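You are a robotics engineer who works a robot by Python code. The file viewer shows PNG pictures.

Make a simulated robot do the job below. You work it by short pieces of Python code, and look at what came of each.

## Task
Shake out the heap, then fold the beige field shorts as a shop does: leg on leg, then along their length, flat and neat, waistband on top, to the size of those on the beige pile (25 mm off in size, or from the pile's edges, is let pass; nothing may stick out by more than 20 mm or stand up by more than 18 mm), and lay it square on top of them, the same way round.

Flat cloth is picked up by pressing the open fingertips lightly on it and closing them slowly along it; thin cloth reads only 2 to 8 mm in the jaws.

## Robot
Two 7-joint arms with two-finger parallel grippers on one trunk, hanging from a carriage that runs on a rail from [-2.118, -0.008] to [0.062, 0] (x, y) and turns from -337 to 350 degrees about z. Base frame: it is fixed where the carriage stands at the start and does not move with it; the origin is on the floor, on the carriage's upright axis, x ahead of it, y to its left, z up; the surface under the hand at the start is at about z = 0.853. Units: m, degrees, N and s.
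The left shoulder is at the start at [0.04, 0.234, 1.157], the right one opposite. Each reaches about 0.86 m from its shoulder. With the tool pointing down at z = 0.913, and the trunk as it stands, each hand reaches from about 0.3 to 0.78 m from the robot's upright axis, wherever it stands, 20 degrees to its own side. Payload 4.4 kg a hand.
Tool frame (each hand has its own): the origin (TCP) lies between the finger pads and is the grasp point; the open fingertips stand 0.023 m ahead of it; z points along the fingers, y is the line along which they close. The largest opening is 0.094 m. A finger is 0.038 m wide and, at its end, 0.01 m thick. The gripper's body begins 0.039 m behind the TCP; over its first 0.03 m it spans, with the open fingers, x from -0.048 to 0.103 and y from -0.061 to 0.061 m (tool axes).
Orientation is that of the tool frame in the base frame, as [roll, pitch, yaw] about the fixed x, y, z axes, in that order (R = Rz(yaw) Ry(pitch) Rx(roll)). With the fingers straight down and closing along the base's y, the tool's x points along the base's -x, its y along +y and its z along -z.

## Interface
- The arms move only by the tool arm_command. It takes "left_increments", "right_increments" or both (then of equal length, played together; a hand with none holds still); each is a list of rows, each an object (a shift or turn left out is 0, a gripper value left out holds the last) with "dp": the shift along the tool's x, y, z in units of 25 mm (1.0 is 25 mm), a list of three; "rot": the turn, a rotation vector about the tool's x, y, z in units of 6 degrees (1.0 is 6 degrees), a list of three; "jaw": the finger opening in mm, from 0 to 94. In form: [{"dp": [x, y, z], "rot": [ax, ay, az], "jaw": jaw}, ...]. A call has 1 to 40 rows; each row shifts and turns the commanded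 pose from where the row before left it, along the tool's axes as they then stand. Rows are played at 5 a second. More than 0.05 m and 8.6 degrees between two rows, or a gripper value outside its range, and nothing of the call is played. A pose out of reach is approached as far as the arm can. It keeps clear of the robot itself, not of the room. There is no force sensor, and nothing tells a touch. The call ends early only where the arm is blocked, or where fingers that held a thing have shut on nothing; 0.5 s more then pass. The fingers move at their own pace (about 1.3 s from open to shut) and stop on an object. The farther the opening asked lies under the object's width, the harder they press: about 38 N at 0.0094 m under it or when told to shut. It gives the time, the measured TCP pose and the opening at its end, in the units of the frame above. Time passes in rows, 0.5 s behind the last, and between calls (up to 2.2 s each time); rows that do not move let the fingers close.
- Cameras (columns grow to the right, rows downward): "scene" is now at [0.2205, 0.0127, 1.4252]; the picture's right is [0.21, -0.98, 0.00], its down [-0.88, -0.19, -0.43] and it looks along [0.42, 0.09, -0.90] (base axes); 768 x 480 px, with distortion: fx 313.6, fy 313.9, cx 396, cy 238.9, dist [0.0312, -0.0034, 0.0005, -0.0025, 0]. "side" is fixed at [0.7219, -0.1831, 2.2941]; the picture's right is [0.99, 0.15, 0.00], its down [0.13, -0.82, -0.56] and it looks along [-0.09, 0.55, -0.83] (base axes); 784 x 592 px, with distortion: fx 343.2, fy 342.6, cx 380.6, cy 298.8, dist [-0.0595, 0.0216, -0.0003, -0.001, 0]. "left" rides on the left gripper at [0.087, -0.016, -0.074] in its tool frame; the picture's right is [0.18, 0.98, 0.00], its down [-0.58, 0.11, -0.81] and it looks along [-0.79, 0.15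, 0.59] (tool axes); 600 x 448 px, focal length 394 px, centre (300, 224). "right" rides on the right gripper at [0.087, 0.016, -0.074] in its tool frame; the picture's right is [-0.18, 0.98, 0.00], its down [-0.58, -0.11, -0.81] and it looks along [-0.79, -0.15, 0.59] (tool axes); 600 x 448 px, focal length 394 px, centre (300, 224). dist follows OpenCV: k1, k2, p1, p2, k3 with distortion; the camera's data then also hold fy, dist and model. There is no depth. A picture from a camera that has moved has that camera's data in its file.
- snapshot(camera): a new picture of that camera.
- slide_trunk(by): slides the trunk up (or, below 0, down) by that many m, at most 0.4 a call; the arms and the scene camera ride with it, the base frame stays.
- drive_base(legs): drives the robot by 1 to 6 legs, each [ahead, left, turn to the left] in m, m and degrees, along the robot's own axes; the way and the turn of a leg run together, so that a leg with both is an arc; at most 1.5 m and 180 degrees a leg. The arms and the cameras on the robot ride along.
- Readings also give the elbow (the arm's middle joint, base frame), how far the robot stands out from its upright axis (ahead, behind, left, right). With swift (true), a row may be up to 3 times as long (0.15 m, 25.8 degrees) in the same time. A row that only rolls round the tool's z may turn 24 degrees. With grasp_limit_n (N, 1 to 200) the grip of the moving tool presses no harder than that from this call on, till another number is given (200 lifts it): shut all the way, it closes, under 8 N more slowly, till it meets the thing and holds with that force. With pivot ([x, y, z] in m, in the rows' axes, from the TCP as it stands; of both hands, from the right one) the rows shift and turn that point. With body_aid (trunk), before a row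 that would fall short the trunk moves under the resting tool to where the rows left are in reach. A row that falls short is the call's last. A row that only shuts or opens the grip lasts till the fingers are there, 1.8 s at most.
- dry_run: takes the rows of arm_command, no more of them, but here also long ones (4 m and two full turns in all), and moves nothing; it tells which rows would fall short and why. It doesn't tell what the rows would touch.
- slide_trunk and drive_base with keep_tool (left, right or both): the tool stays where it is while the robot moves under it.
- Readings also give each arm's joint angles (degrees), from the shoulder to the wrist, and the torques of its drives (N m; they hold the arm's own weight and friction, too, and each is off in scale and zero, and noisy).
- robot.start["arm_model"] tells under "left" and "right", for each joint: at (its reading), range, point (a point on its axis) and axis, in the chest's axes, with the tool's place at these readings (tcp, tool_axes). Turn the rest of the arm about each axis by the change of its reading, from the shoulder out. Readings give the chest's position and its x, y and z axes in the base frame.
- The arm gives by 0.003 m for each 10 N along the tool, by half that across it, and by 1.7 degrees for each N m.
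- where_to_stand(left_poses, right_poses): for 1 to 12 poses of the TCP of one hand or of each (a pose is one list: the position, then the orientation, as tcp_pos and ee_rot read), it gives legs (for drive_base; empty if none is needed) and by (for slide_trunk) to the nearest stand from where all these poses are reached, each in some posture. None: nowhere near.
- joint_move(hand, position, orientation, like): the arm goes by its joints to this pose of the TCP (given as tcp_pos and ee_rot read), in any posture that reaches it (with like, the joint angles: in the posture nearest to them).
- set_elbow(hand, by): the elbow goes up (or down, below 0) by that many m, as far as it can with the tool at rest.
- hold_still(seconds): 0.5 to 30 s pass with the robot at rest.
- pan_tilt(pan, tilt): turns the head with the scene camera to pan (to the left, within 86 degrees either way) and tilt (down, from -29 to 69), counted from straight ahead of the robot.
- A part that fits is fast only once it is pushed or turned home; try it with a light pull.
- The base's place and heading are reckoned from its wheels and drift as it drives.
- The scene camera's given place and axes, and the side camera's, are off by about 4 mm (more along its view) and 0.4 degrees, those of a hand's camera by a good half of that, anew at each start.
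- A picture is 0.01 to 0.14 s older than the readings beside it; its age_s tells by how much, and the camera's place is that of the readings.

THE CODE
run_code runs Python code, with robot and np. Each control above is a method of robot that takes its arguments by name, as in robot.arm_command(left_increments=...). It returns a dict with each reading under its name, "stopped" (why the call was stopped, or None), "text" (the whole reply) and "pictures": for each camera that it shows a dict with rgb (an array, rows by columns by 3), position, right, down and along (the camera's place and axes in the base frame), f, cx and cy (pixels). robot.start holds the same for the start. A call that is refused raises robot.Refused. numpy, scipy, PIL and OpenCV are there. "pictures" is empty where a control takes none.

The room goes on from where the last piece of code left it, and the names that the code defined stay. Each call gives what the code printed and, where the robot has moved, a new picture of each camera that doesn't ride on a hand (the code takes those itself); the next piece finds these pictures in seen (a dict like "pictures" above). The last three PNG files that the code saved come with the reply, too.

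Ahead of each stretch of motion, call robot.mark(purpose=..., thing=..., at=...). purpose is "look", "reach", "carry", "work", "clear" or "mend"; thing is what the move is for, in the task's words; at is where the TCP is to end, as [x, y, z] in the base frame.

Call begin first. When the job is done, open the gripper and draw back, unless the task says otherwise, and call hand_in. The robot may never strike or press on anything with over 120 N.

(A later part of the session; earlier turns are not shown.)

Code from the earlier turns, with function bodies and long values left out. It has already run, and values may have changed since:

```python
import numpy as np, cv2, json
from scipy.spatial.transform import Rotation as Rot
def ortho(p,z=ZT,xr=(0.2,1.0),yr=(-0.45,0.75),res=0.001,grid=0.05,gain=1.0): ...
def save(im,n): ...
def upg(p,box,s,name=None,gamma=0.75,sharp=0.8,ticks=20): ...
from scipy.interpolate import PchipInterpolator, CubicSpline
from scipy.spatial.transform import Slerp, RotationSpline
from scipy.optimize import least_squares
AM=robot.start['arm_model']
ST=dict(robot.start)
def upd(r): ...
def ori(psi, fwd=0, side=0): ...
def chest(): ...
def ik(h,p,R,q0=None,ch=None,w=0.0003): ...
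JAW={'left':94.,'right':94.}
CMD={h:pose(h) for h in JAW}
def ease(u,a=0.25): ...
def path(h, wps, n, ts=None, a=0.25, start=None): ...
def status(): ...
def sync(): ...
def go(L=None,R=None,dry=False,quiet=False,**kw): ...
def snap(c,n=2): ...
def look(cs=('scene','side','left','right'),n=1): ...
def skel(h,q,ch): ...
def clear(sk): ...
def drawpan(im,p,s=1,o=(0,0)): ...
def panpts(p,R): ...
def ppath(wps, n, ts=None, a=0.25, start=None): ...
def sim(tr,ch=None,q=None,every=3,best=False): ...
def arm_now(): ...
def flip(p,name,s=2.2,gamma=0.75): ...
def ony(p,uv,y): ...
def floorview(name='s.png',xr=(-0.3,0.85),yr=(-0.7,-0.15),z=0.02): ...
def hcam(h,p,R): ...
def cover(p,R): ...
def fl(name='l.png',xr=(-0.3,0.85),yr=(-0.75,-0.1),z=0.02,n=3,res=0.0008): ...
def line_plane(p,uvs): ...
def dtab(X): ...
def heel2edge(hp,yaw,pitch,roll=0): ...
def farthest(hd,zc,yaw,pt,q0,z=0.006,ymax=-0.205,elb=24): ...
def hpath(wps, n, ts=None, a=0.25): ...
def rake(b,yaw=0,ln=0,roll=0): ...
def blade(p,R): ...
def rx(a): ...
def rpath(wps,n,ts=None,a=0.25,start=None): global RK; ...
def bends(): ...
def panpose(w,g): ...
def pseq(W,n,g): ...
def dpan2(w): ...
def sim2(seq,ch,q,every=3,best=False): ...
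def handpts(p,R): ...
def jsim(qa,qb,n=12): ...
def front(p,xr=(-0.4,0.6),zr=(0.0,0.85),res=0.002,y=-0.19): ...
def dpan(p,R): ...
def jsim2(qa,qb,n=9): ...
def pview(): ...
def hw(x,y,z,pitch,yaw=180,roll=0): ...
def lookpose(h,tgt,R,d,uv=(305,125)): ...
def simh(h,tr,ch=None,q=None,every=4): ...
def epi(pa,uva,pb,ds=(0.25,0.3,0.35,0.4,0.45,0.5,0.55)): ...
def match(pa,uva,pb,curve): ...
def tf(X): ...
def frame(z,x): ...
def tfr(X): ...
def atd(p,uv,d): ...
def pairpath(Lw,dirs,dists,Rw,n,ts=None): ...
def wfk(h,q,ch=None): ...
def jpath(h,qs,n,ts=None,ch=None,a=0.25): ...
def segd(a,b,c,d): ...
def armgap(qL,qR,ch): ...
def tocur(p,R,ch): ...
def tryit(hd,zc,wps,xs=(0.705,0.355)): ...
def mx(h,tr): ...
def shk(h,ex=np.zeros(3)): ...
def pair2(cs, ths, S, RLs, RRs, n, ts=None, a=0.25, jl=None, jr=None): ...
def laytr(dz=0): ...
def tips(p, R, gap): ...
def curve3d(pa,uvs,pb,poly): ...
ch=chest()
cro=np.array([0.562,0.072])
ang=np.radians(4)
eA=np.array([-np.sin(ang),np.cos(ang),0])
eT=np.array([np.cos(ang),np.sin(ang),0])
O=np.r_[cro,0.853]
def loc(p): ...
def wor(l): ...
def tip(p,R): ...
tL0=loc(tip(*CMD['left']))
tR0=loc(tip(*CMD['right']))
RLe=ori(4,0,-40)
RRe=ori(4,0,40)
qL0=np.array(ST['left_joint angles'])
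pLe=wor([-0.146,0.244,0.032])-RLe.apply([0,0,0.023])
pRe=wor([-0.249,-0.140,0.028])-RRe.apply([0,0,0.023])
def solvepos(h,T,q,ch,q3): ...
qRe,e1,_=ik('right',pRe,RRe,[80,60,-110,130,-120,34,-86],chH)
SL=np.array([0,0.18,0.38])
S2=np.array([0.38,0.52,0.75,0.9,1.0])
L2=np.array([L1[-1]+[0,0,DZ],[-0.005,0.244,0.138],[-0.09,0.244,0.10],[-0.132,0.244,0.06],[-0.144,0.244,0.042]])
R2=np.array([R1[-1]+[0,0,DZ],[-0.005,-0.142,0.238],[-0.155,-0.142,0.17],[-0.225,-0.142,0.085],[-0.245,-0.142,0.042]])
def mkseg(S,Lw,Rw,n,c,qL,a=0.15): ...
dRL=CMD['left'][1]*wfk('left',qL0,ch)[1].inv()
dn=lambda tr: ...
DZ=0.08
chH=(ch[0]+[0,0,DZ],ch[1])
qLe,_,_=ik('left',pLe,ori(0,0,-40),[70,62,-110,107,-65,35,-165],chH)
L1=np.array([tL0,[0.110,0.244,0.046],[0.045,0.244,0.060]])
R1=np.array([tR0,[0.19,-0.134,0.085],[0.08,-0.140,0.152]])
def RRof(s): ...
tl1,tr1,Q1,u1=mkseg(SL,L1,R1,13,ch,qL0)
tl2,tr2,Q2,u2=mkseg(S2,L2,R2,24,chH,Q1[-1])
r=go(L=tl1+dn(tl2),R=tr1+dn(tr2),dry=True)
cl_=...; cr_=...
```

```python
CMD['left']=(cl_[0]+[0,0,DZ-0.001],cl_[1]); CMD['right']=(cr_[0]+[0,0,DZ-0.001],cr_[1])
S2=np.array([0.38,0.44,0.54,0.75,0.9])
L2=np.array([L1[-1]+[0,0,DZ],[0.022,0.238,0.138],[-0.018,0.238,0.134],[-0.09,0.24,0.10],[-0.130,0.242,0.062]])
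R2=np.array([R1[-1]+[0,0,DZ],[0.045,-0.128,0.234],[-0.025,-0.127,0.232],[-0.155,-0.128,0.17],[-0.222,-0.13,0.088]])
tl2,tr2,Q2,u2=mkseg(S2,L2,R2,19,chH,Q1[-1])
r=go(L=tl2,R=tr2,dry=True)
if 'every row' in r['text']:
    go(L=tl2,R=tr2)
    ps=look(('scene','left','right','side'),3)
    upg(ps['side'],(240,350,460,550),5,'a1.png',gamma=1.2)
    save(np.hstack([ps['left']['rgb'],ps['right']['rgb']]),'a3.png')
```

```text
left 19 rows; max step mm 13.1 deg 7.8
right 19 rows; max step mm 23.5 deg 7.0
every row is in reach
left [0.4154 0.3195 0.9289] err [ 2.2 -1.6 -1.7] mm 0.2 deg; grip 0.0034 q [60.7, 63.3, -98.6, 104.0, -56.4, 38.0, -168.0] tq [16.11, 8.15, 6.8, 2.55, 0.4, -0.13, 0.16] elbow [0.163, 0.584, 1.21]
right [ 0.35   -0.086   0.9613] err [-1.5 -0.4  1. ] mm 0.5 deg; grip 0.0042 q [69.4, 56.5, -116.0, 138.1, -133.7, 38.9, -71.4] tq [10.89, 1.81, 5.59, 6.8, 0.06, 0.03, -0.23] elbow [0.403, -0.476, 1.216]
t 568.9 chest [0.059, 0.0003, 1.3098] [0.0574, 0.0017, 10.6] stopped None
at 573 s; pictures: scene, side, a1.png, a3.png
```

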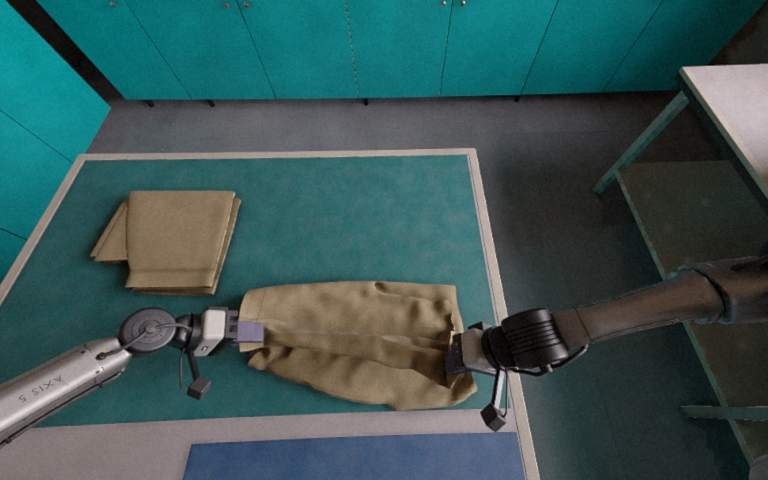

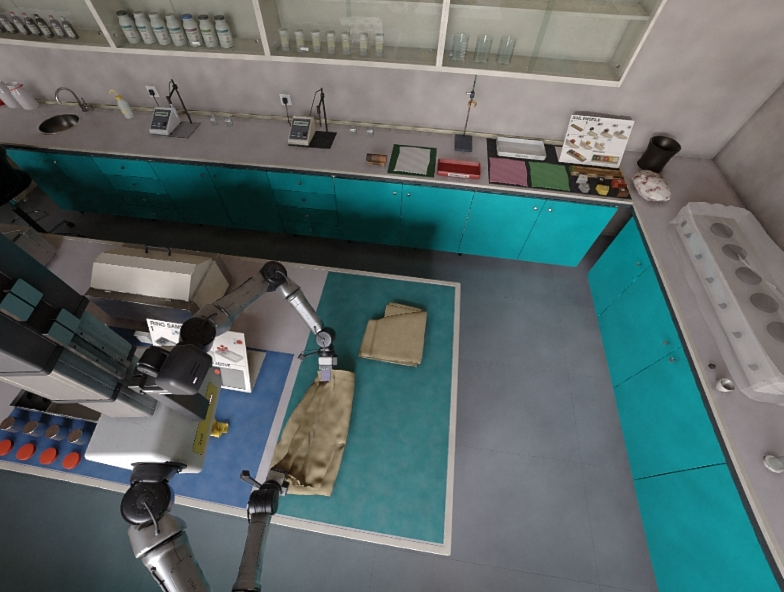

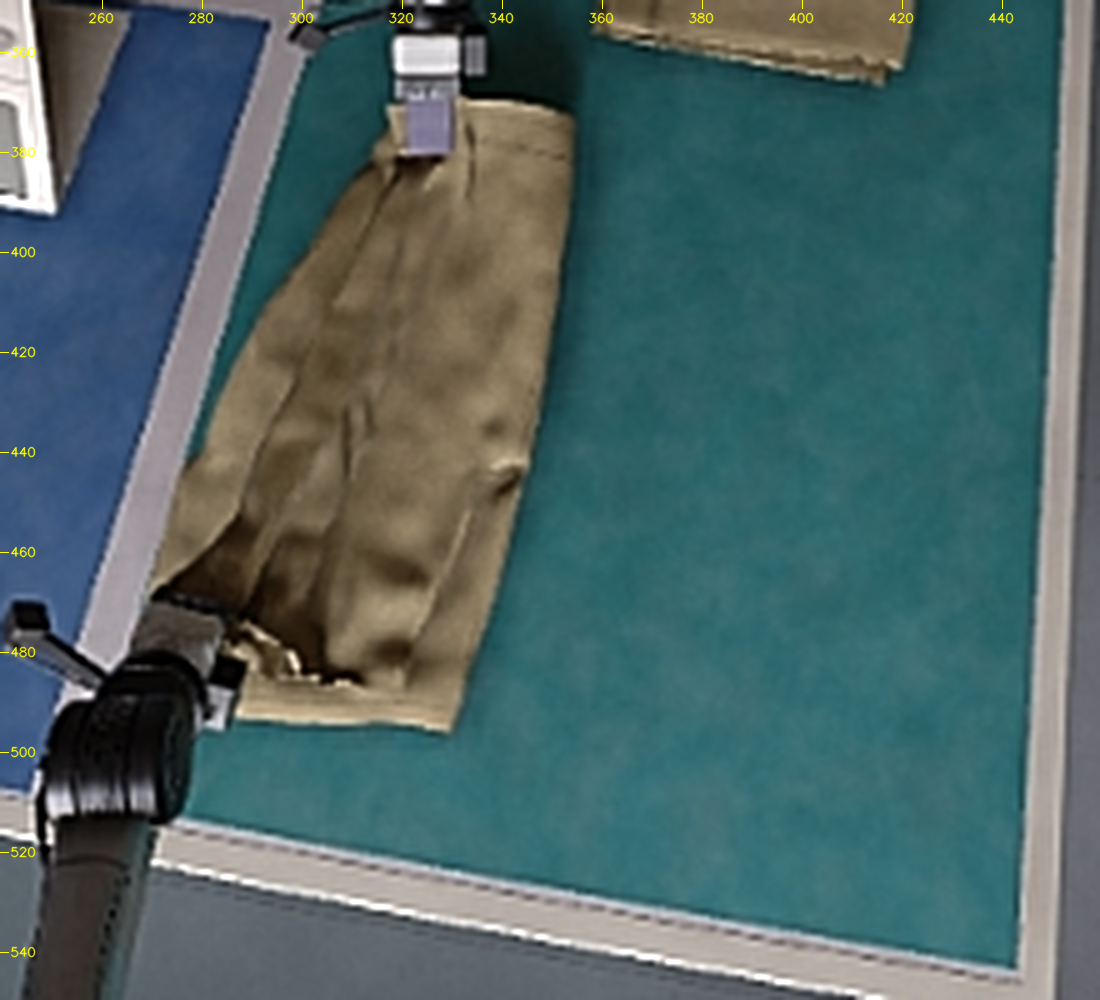

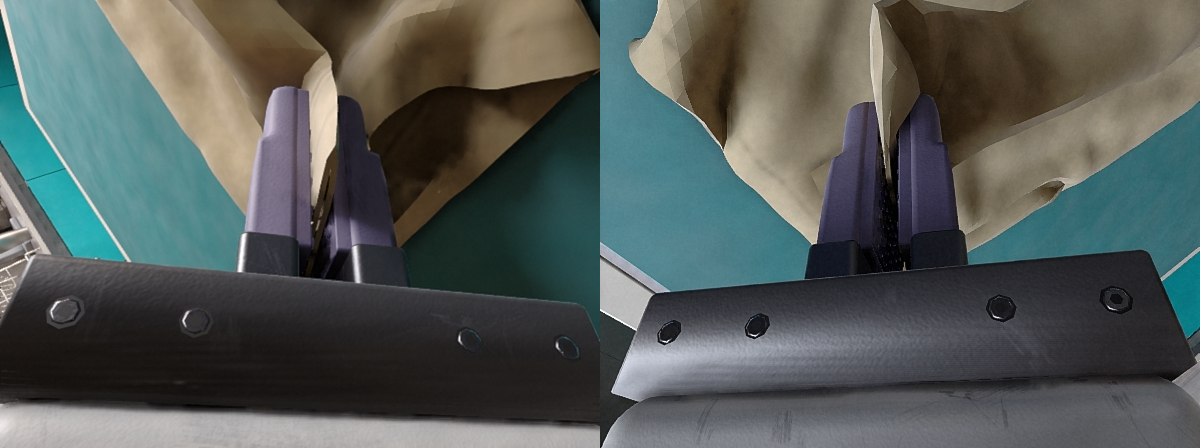

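```python
ps=look(('scene','left','right','side'),8)
save(ortho(ps['scene'],0.862,(0.22,0.66),(-0.2,0.45),0.0005),'a1.png')
save(ortho(ps['side'],0.862,(0.22,0.66),(-0.2,0.45),0.0005),'a2.png')
save(np.vstack([upg(ps['left'],(0,0,600,260),2,gamma=0.8),upg(ps['right'],(0,0,600,260),2,gamma=0.8)]),'a3.png')
status()
```

```text
left [0.4154 0.3195 0.9289] err [ 2.2 -1.6 -1.7] mm 0.2 deg; grip 0.0034 q [60.7, 63.3, -98.6, 104.0, -56.4, 38.0, -168.0] tq [16.11, 8.15, 6.8, 2.55, 0.4, -0.13, 0.16] elbow [0.163, 0.584, 1.21]
right [ 0.35   -0.086   0.9613] err [-1.5 -0.4  1. ] mm 0.5 deg; grip 0.0042 q [69.4, 56.5, -116.0, 138.1, -133.7, 38.9, -71.4] tq [10.89, 1.81, 5.59, 6.8, 0.06, 0.03, -0.23] elbow [0.403, -0.476, 1.216]
t 568.9 chest [0.059, 0.0003, 1.3098] [0.0574, 0.0017, 10.6] stopped None
at 573 s; pictures: a1.png, a2.png, a3.png
```

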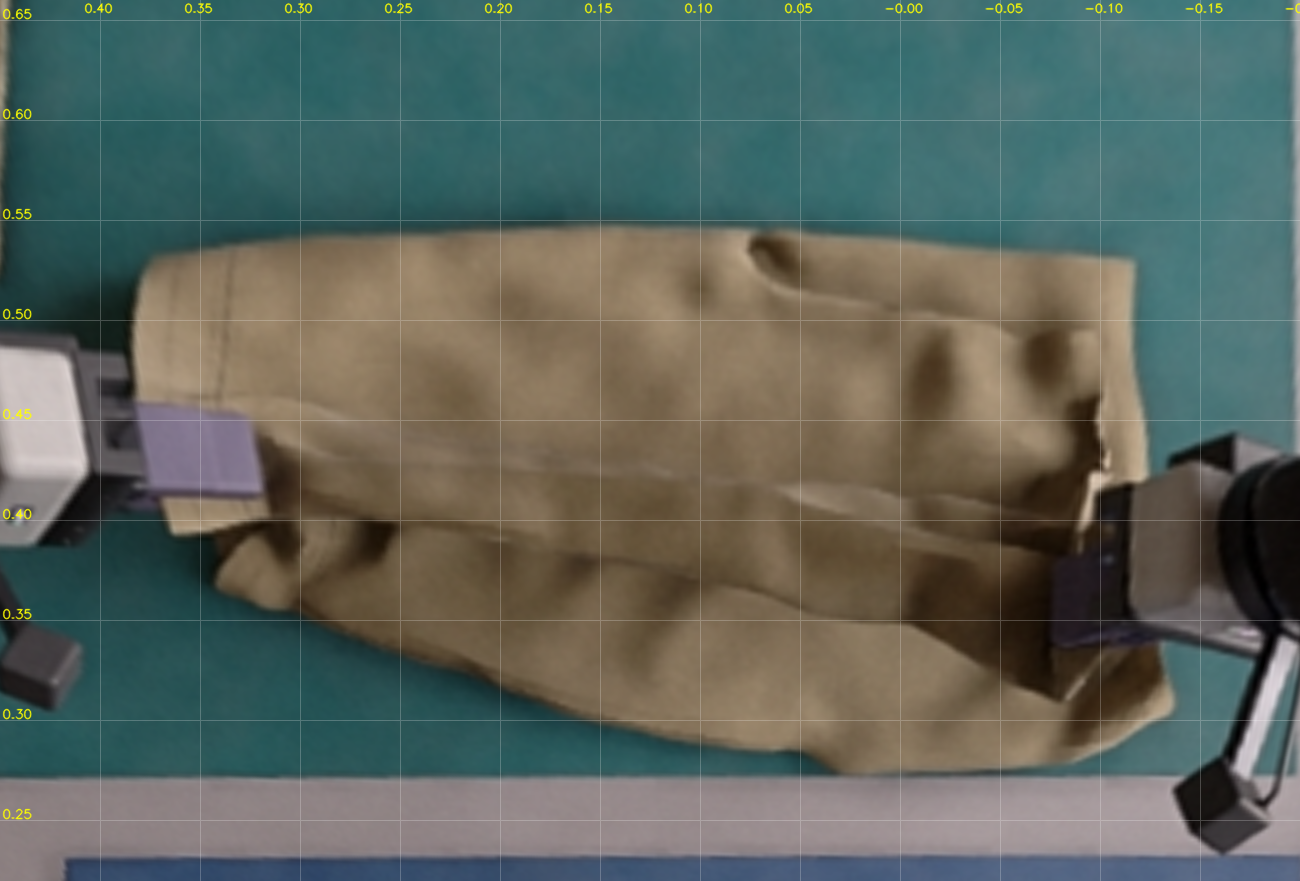

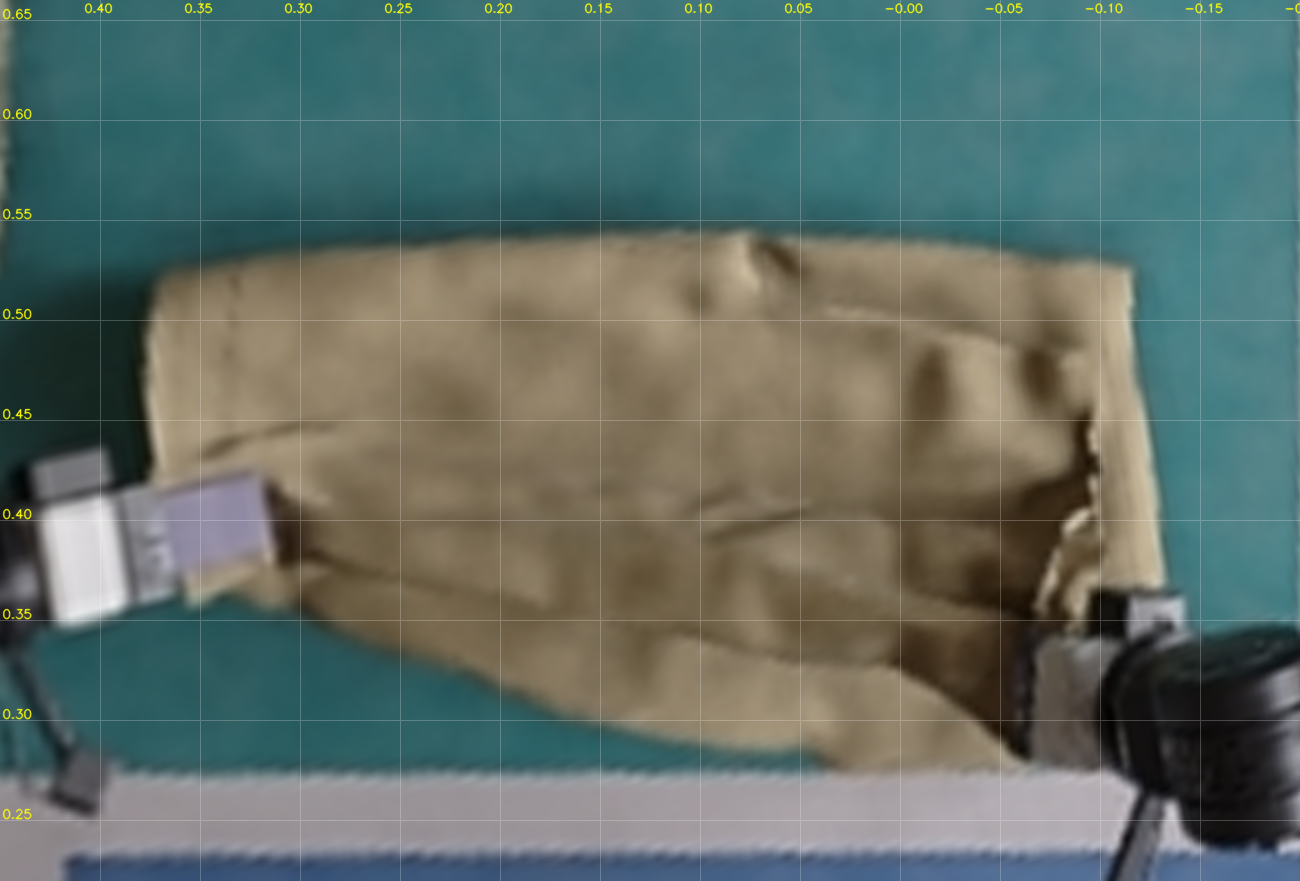

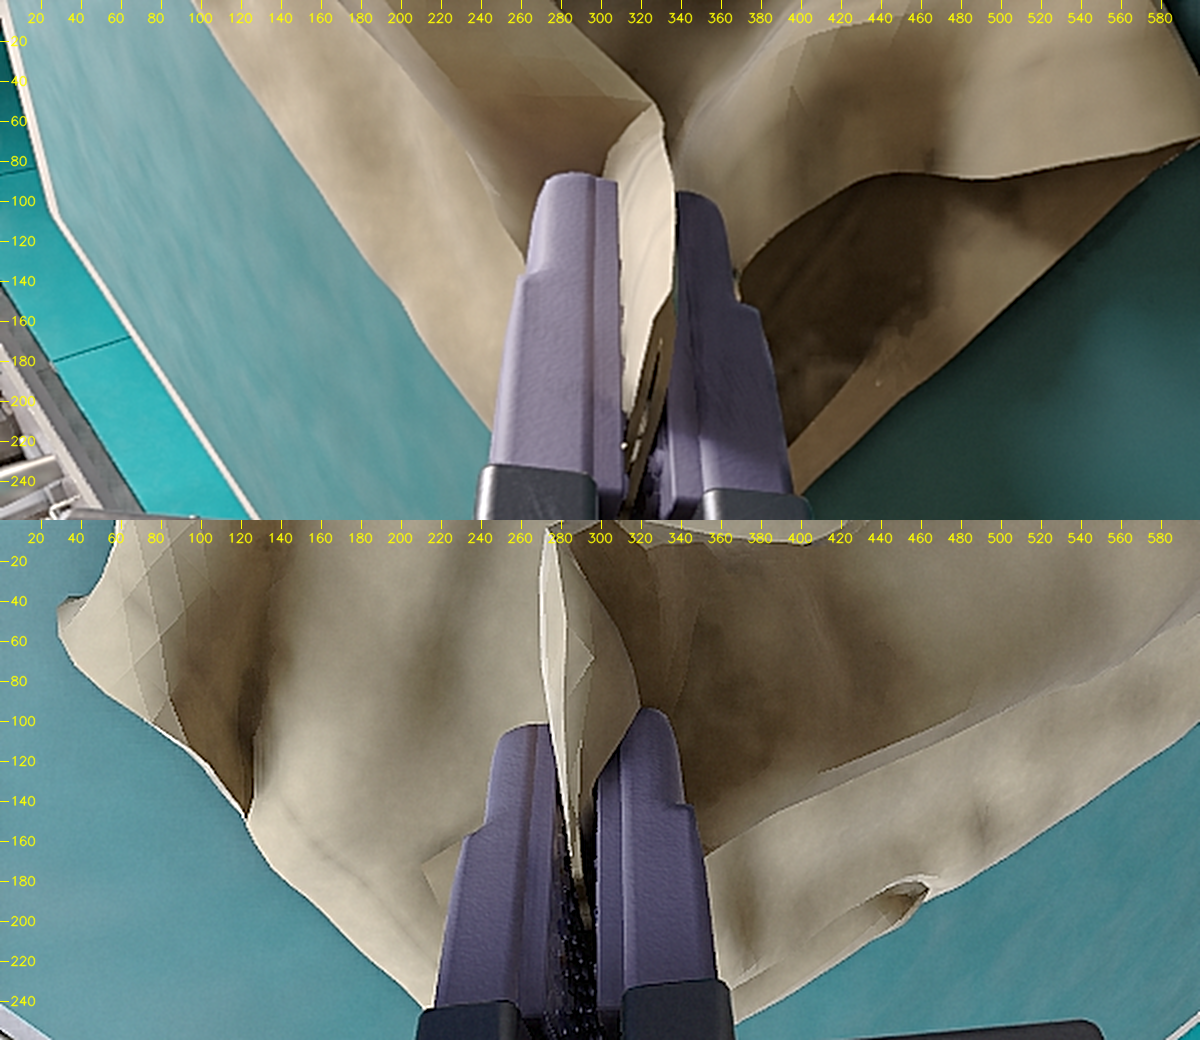

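```python
pa=snap('scene',24); pb=snap('side',24)
def enh(p,box,s,name,lo=2,hi=99.5,ticks=20):
    im=upg(p,box,s,None,gamma=1.0,sharp=1.0,ticks=0).astype(np.float32)
    g=im.mean(2); m=(im[...,0]>im[...,2]*1.15)
    a,b=np.percentile(g[m],[lo,hi]); im=np.clip((im-a*0.9)/(b-a*0.9)*235+10,0,255).astype(np.uint8); im=np.ascontiguousarray(im)
    x0,y0,x1,y1=box
    for x in range((x0//ticks+1)*ticks,x1,ticks): cv2.putText(im,str(x),(int((x-x0+.5)*s)-14,14),0,0.42,(255,255,0),1,cv2.LINE_AA)
    for y in range((y0//ticks+1)*ticks,y1,ticks): cv2.putText(im,str(y),(2,int((y-y0+.5)*s)+4),0,0.42,(255,255,0),1,cv2.LINE_AA)
    save(im,name)
enh(pa,(235,275,485,415),6,'a1.png'); enh(pb,(262,365,362,500),9,'a2.png')
enh(ps['right'],(280,0,600,200),4,'a3.png')
```

```text
at 573 s; pictures: a1.png, a2.png, a3.png
```

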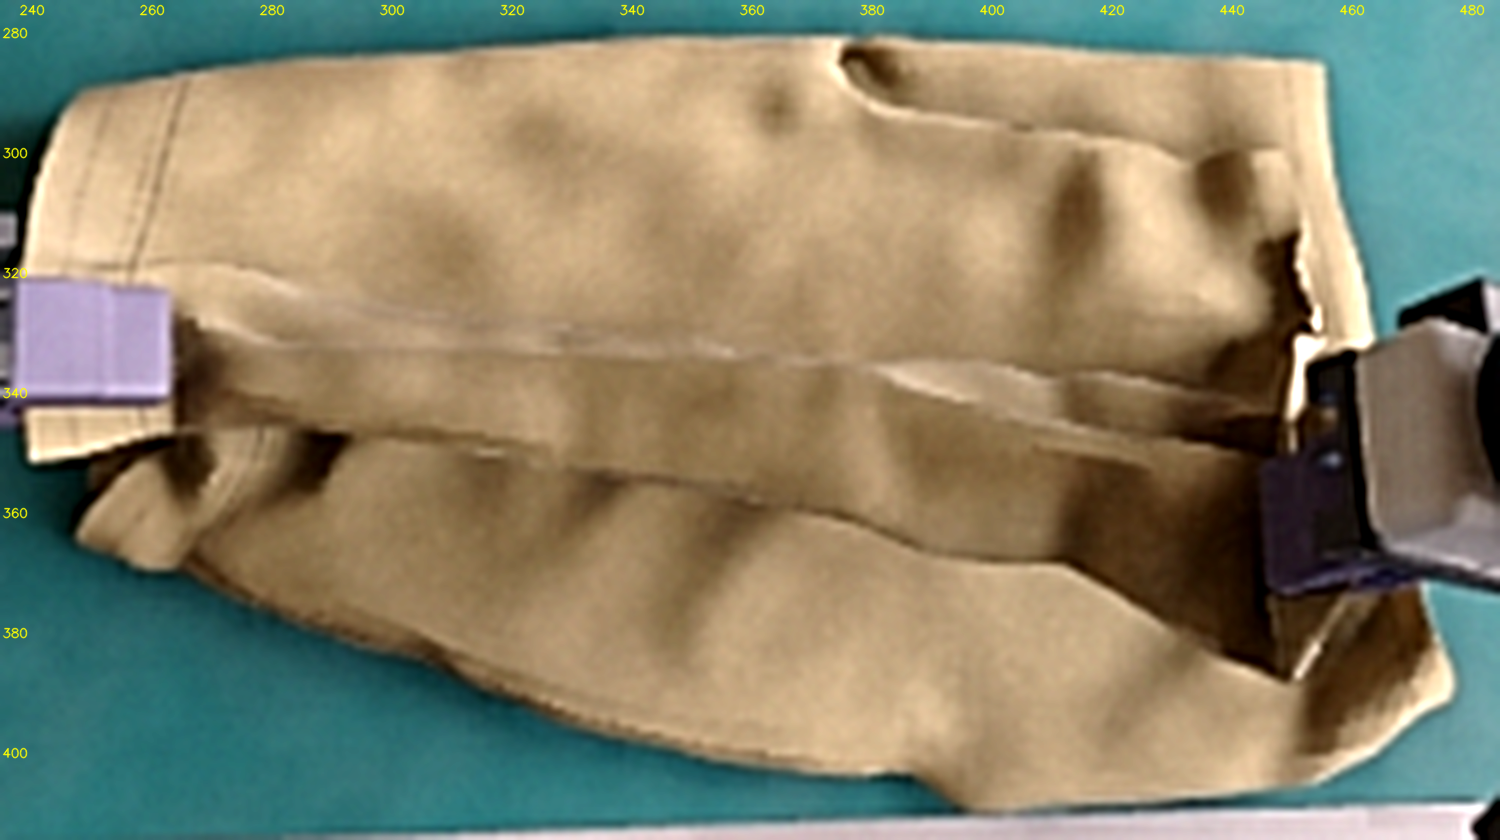

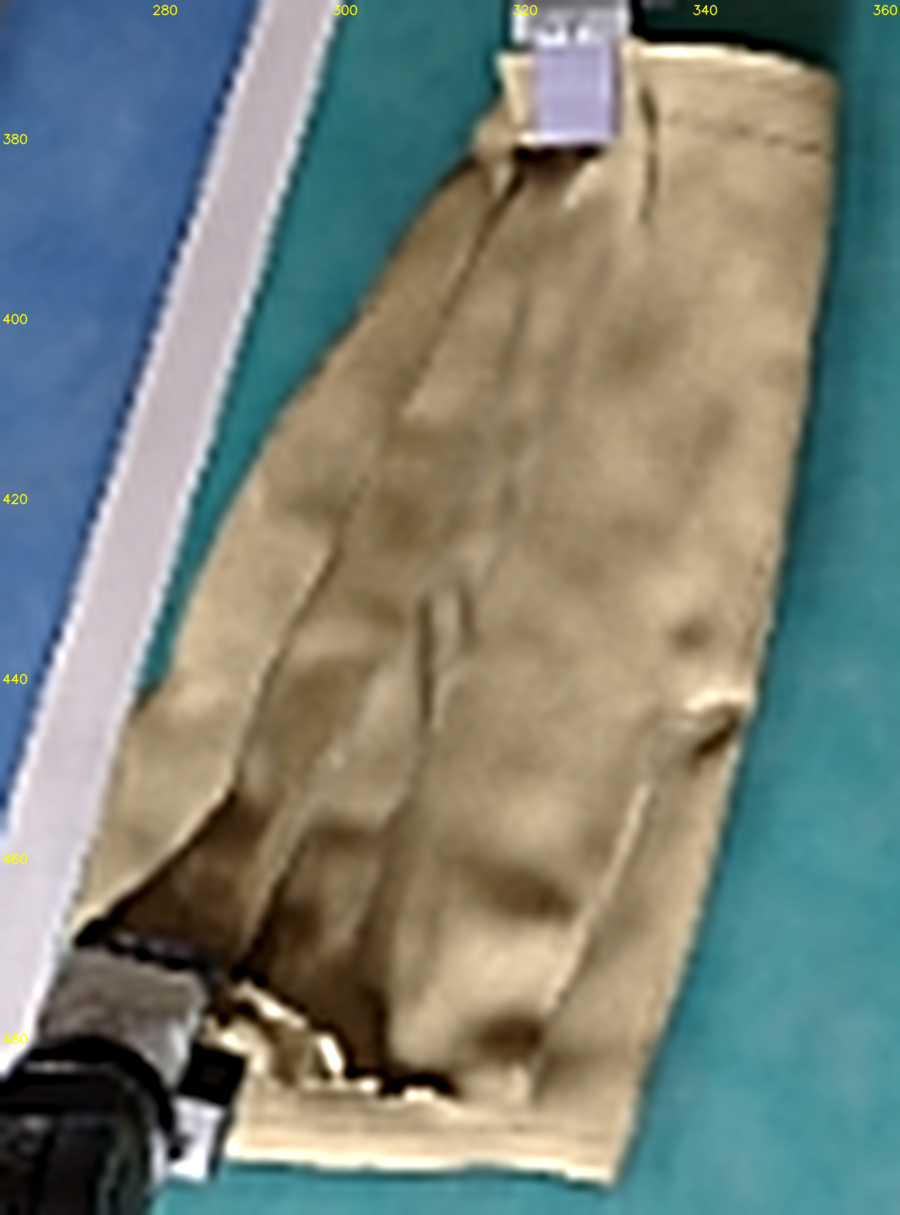

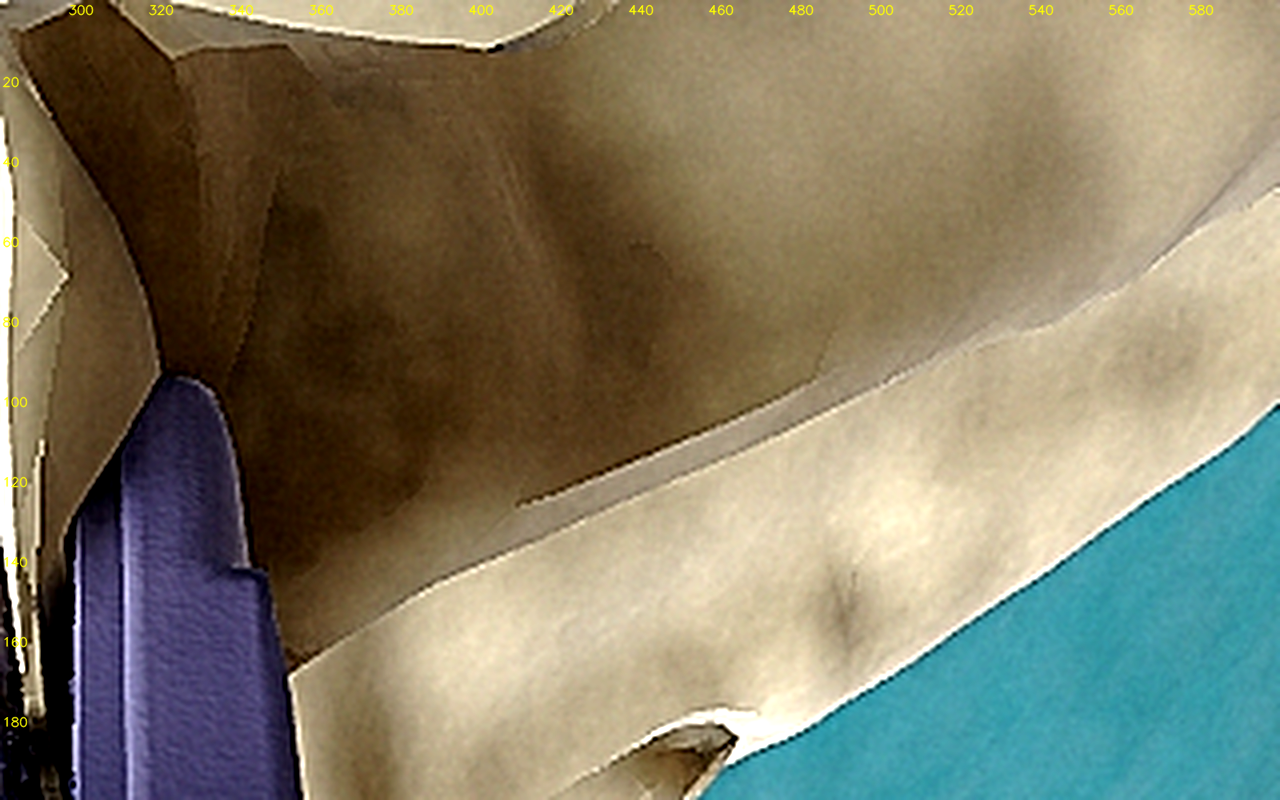

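```python
qLn=np.array(ST['left_joint angles']); print(loc(tip(*CMD['left'])).round(3),loc(tip(*CMD['right'])).round(3))
def Lrot(s):
    i=np.interp(s,u2,np.arange(len(u2))); return Slerp(np.arange(len(u2)),Rot.concatenate([t[1] for t in tl2]))(i)
def seg(Lw,Rw,n,ts=None,a=0.2):
    # waypoints: (tip in fold coordinates, rotation)
    out=[]
    for h,Wp in (('left',Lw),('right',Rw)):
        st=(tip(*CMD[h]),CMD[h][1],JAW[h])
        tr=path(h,[(wor(w[0]),w[1],w[2] if len(w)>2 else None) for w in Wp],n,ts=ts,a=a,start=st)
        out.append([(p-R.apply([0,0,0.023]),R,j) for p,R,j in tr])
    return out
A,B=seg([([-0.06,0.24,0.112],Lrot(0.78)),([0.012,0.238,0.120],Lrot(0.68))],[([-0.10,-0.126,0.195],RRof(0.74)),([0.018,-0.124,0.215],RRof(0.60))],13,ts=[7,13])
r=go(L=A,R=B,dry=True)
if 'every row' in r['text']:
    robot.mark(purpose='mend',thing='beige field shorts: lift the top half so the centre fold rolls back to the middle',at=[float(x) for x in A[-1][0]])
    go(L=A,R=B)
    ps=look(('scene','left','right','side'),3)
    save(ortho(ps['scene'],0.862,(0.22,0.72),(-0.2,0.45),0.0006),'a1.png')
    save(ortho(ps['side'],0.862,(0.22,0.72),(-0.2,0.45),0.0006),'a2.png')
    save(np.hstack([ps['left']['rgb'],ps['right']['rgb']]),'a3.png')
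```

```text
[-0.13   0.242  0.062] [-0.222 -0.13   0.088]
left 13 rows; max step mm 15.2 deg 4.9
right 13 rows; max step mm 30.8 deg 6.4
every row is in reach
left [0.549  0.3258 0.9821] err [ 2.5 -2.1 -0.8] mm 0.8 deg; grip 0.0034 q [58.6, 56.2, -88.2, 91.0, -27.8, 27.9, -148.1] tq [17.9, 10.44, 8.6, 1.8, 0.5, -0.61, 0.14] elbow [0.199, 0.563, 1.19]
right [ 0.5867 -0.0559  1.0912] err [-0.8  0.3  0.9] mm 0.5 deg; grip 0.0042 q [90.4, 43.3, -101.0, 108.6, -92.0, 65.0, -36.4] tq [17.85, 0.27, 8.44, -0.04, -0.35, 0.45, -0.1] elbow [0.473, -0.4, 1.307]
t 576.1 chest [0.0589, 0.0003, 1.3112] [0.0574, 0.0017, 10.6] stopped None
at 577 s; pictures: scene, side, a1.png, a2.png, a3.png
```

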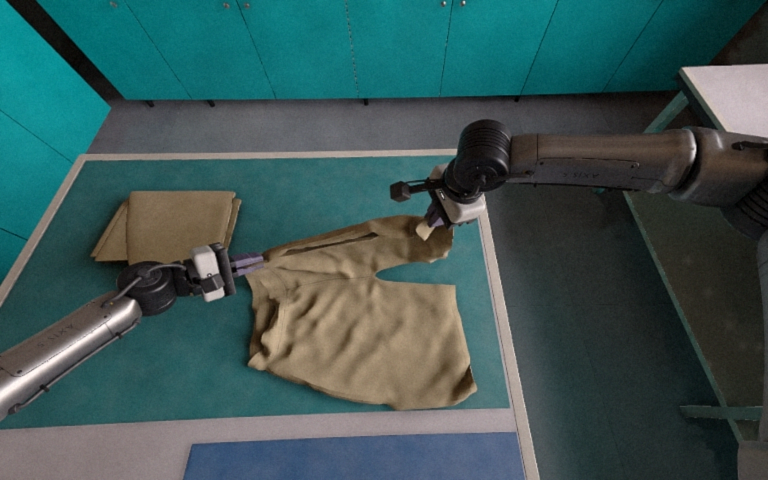

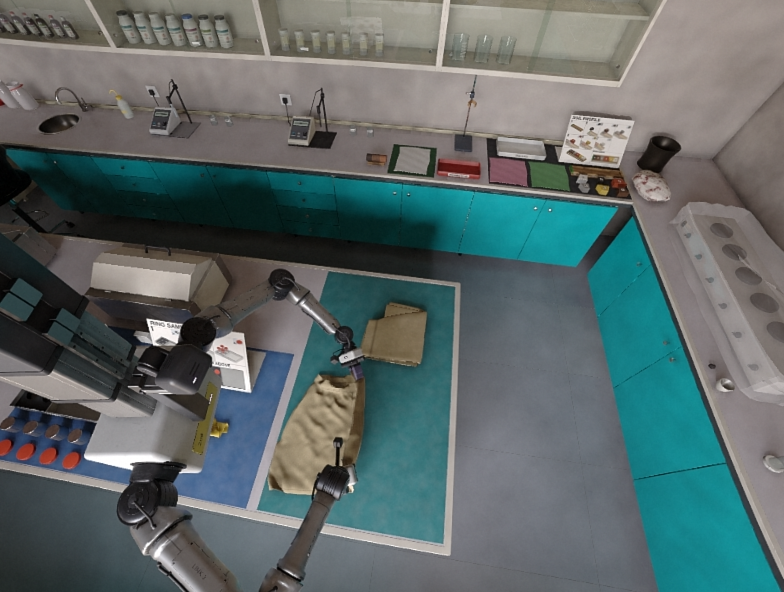

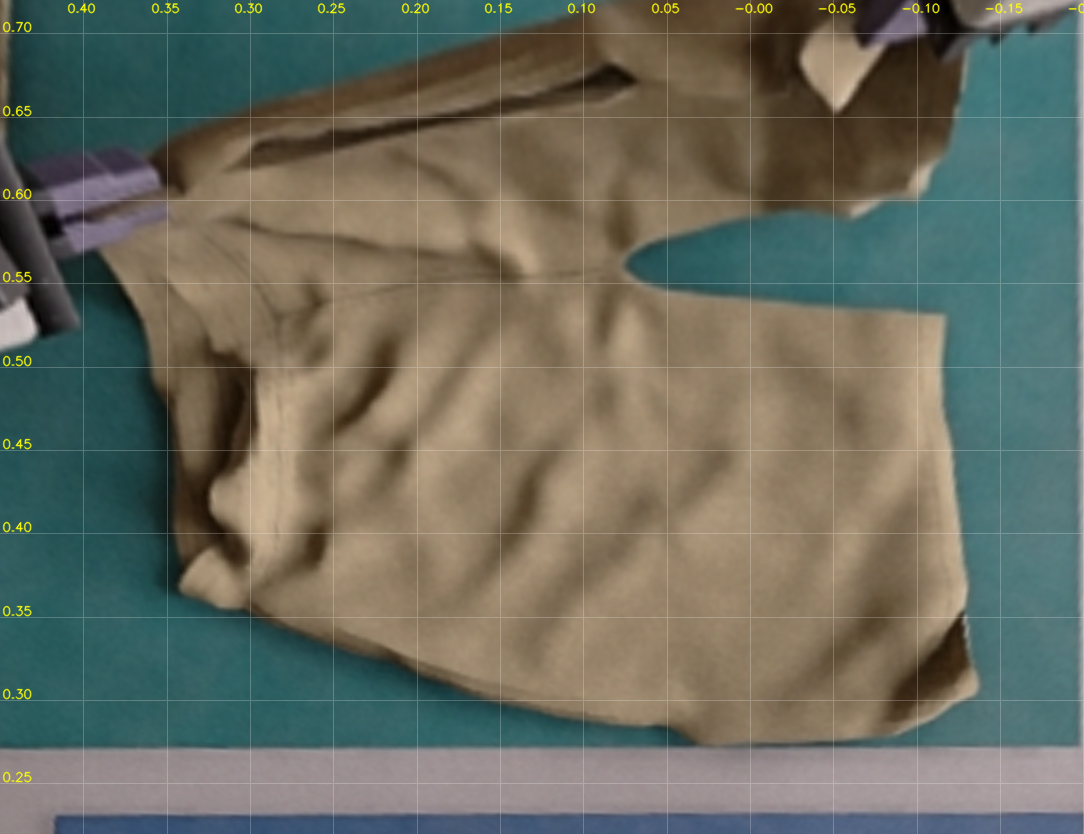

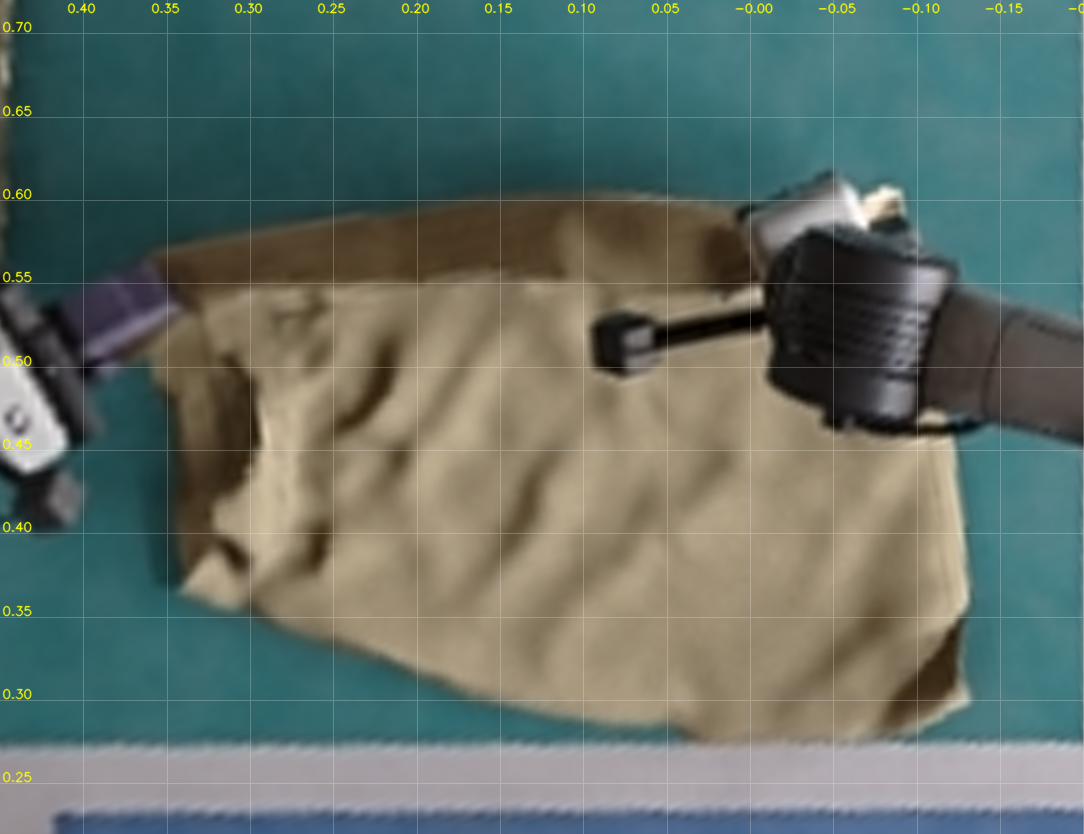

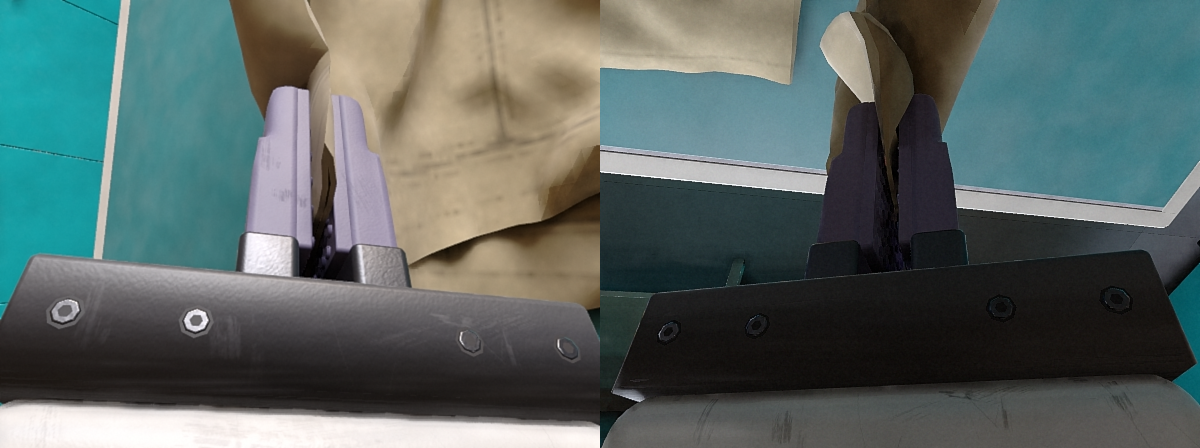

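```python
RLe=ori(0,0,-42); RRe=ori(4,0,42)
A,B=seg([([-0.035,0.240,0.118],Lrot(0.78)),([-0.075,0.242,0.092],Lrot(0.88)),([-0.112,0.244,0.062],ori(-3,0,-42)),([-0.138,0.244,0.046],RLe)],
        [([-0.052,-0.128,0.212],RRof(0.72)),([-0.122,-0.132,0.152],RRof(0.84)),([-0.19,-0.135,0.090],RRof(0.95)),([-0.236,-0.137,0.052],RRe)],20,ts=[6,11,16,20],a=0.15)
r=go(L=A,R=B,dry=True)
if 'every row' in r['text']:
    robot.mark(purpose='work',thing='beige field shorts: fold leg on leg',at=[float(x) for x in A[-1][0]])
    go(L=A,R=B)
    ps=look(('scene','left','right','side'),4)
    save(ortho(ps['scene'],0.862,(0.22,0.66),(-0.2,0.45),0.0005),'a1.png')
    save(ortho(ps['side'],0.862,(0.22,0.66),(-0.2,0.45),0.0005),'a2.png')
    save(np.vstack([upg(ps['left'],(0,0,600,260),2,gamma=0.8),upg(ps['right'],(0,0,600,260),2,gamma=0.8)]),'a3.png')
```

```text
left 20 rows; max step mm 11.2 deg 5.2
right 20 rows; max step mm 24.9 deg 6.0
every row is in reach
left [0.4098 0.3196 0.914 ] err [ 2.5 -1.6 -2.1] mm 0.3 deg; grip 0.0034 q [48.8, 61.2, -82.8, 102.7, -70.6, 49.5, -170.7] tq [16.02, 10.01, 7.22, 2.93, 0.46, -0.23, 0.06] elbow [0.154, 0.575, 1.176]
right [ 0.3364 -0.0974  0.9231] err [-0.8 -0.9  1. ] mm 0.3 deg; grip 0.0041 q [55.2, 61.0, -110.8, 133.9, -144.3, 27.4, -84.7] tq [9.58, 4.05, 4.59, 7.96, 0.05, -0.17, -0.19] elbow [0.359, -0.501, 1.182]
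t 581.1 chest [0.059, 0.0003, 1.3094] [0.0574, 0.0017, 10.6] stopped None
at 582 s; pictures: scene, side, a1.png, a2.png, a3.png
```

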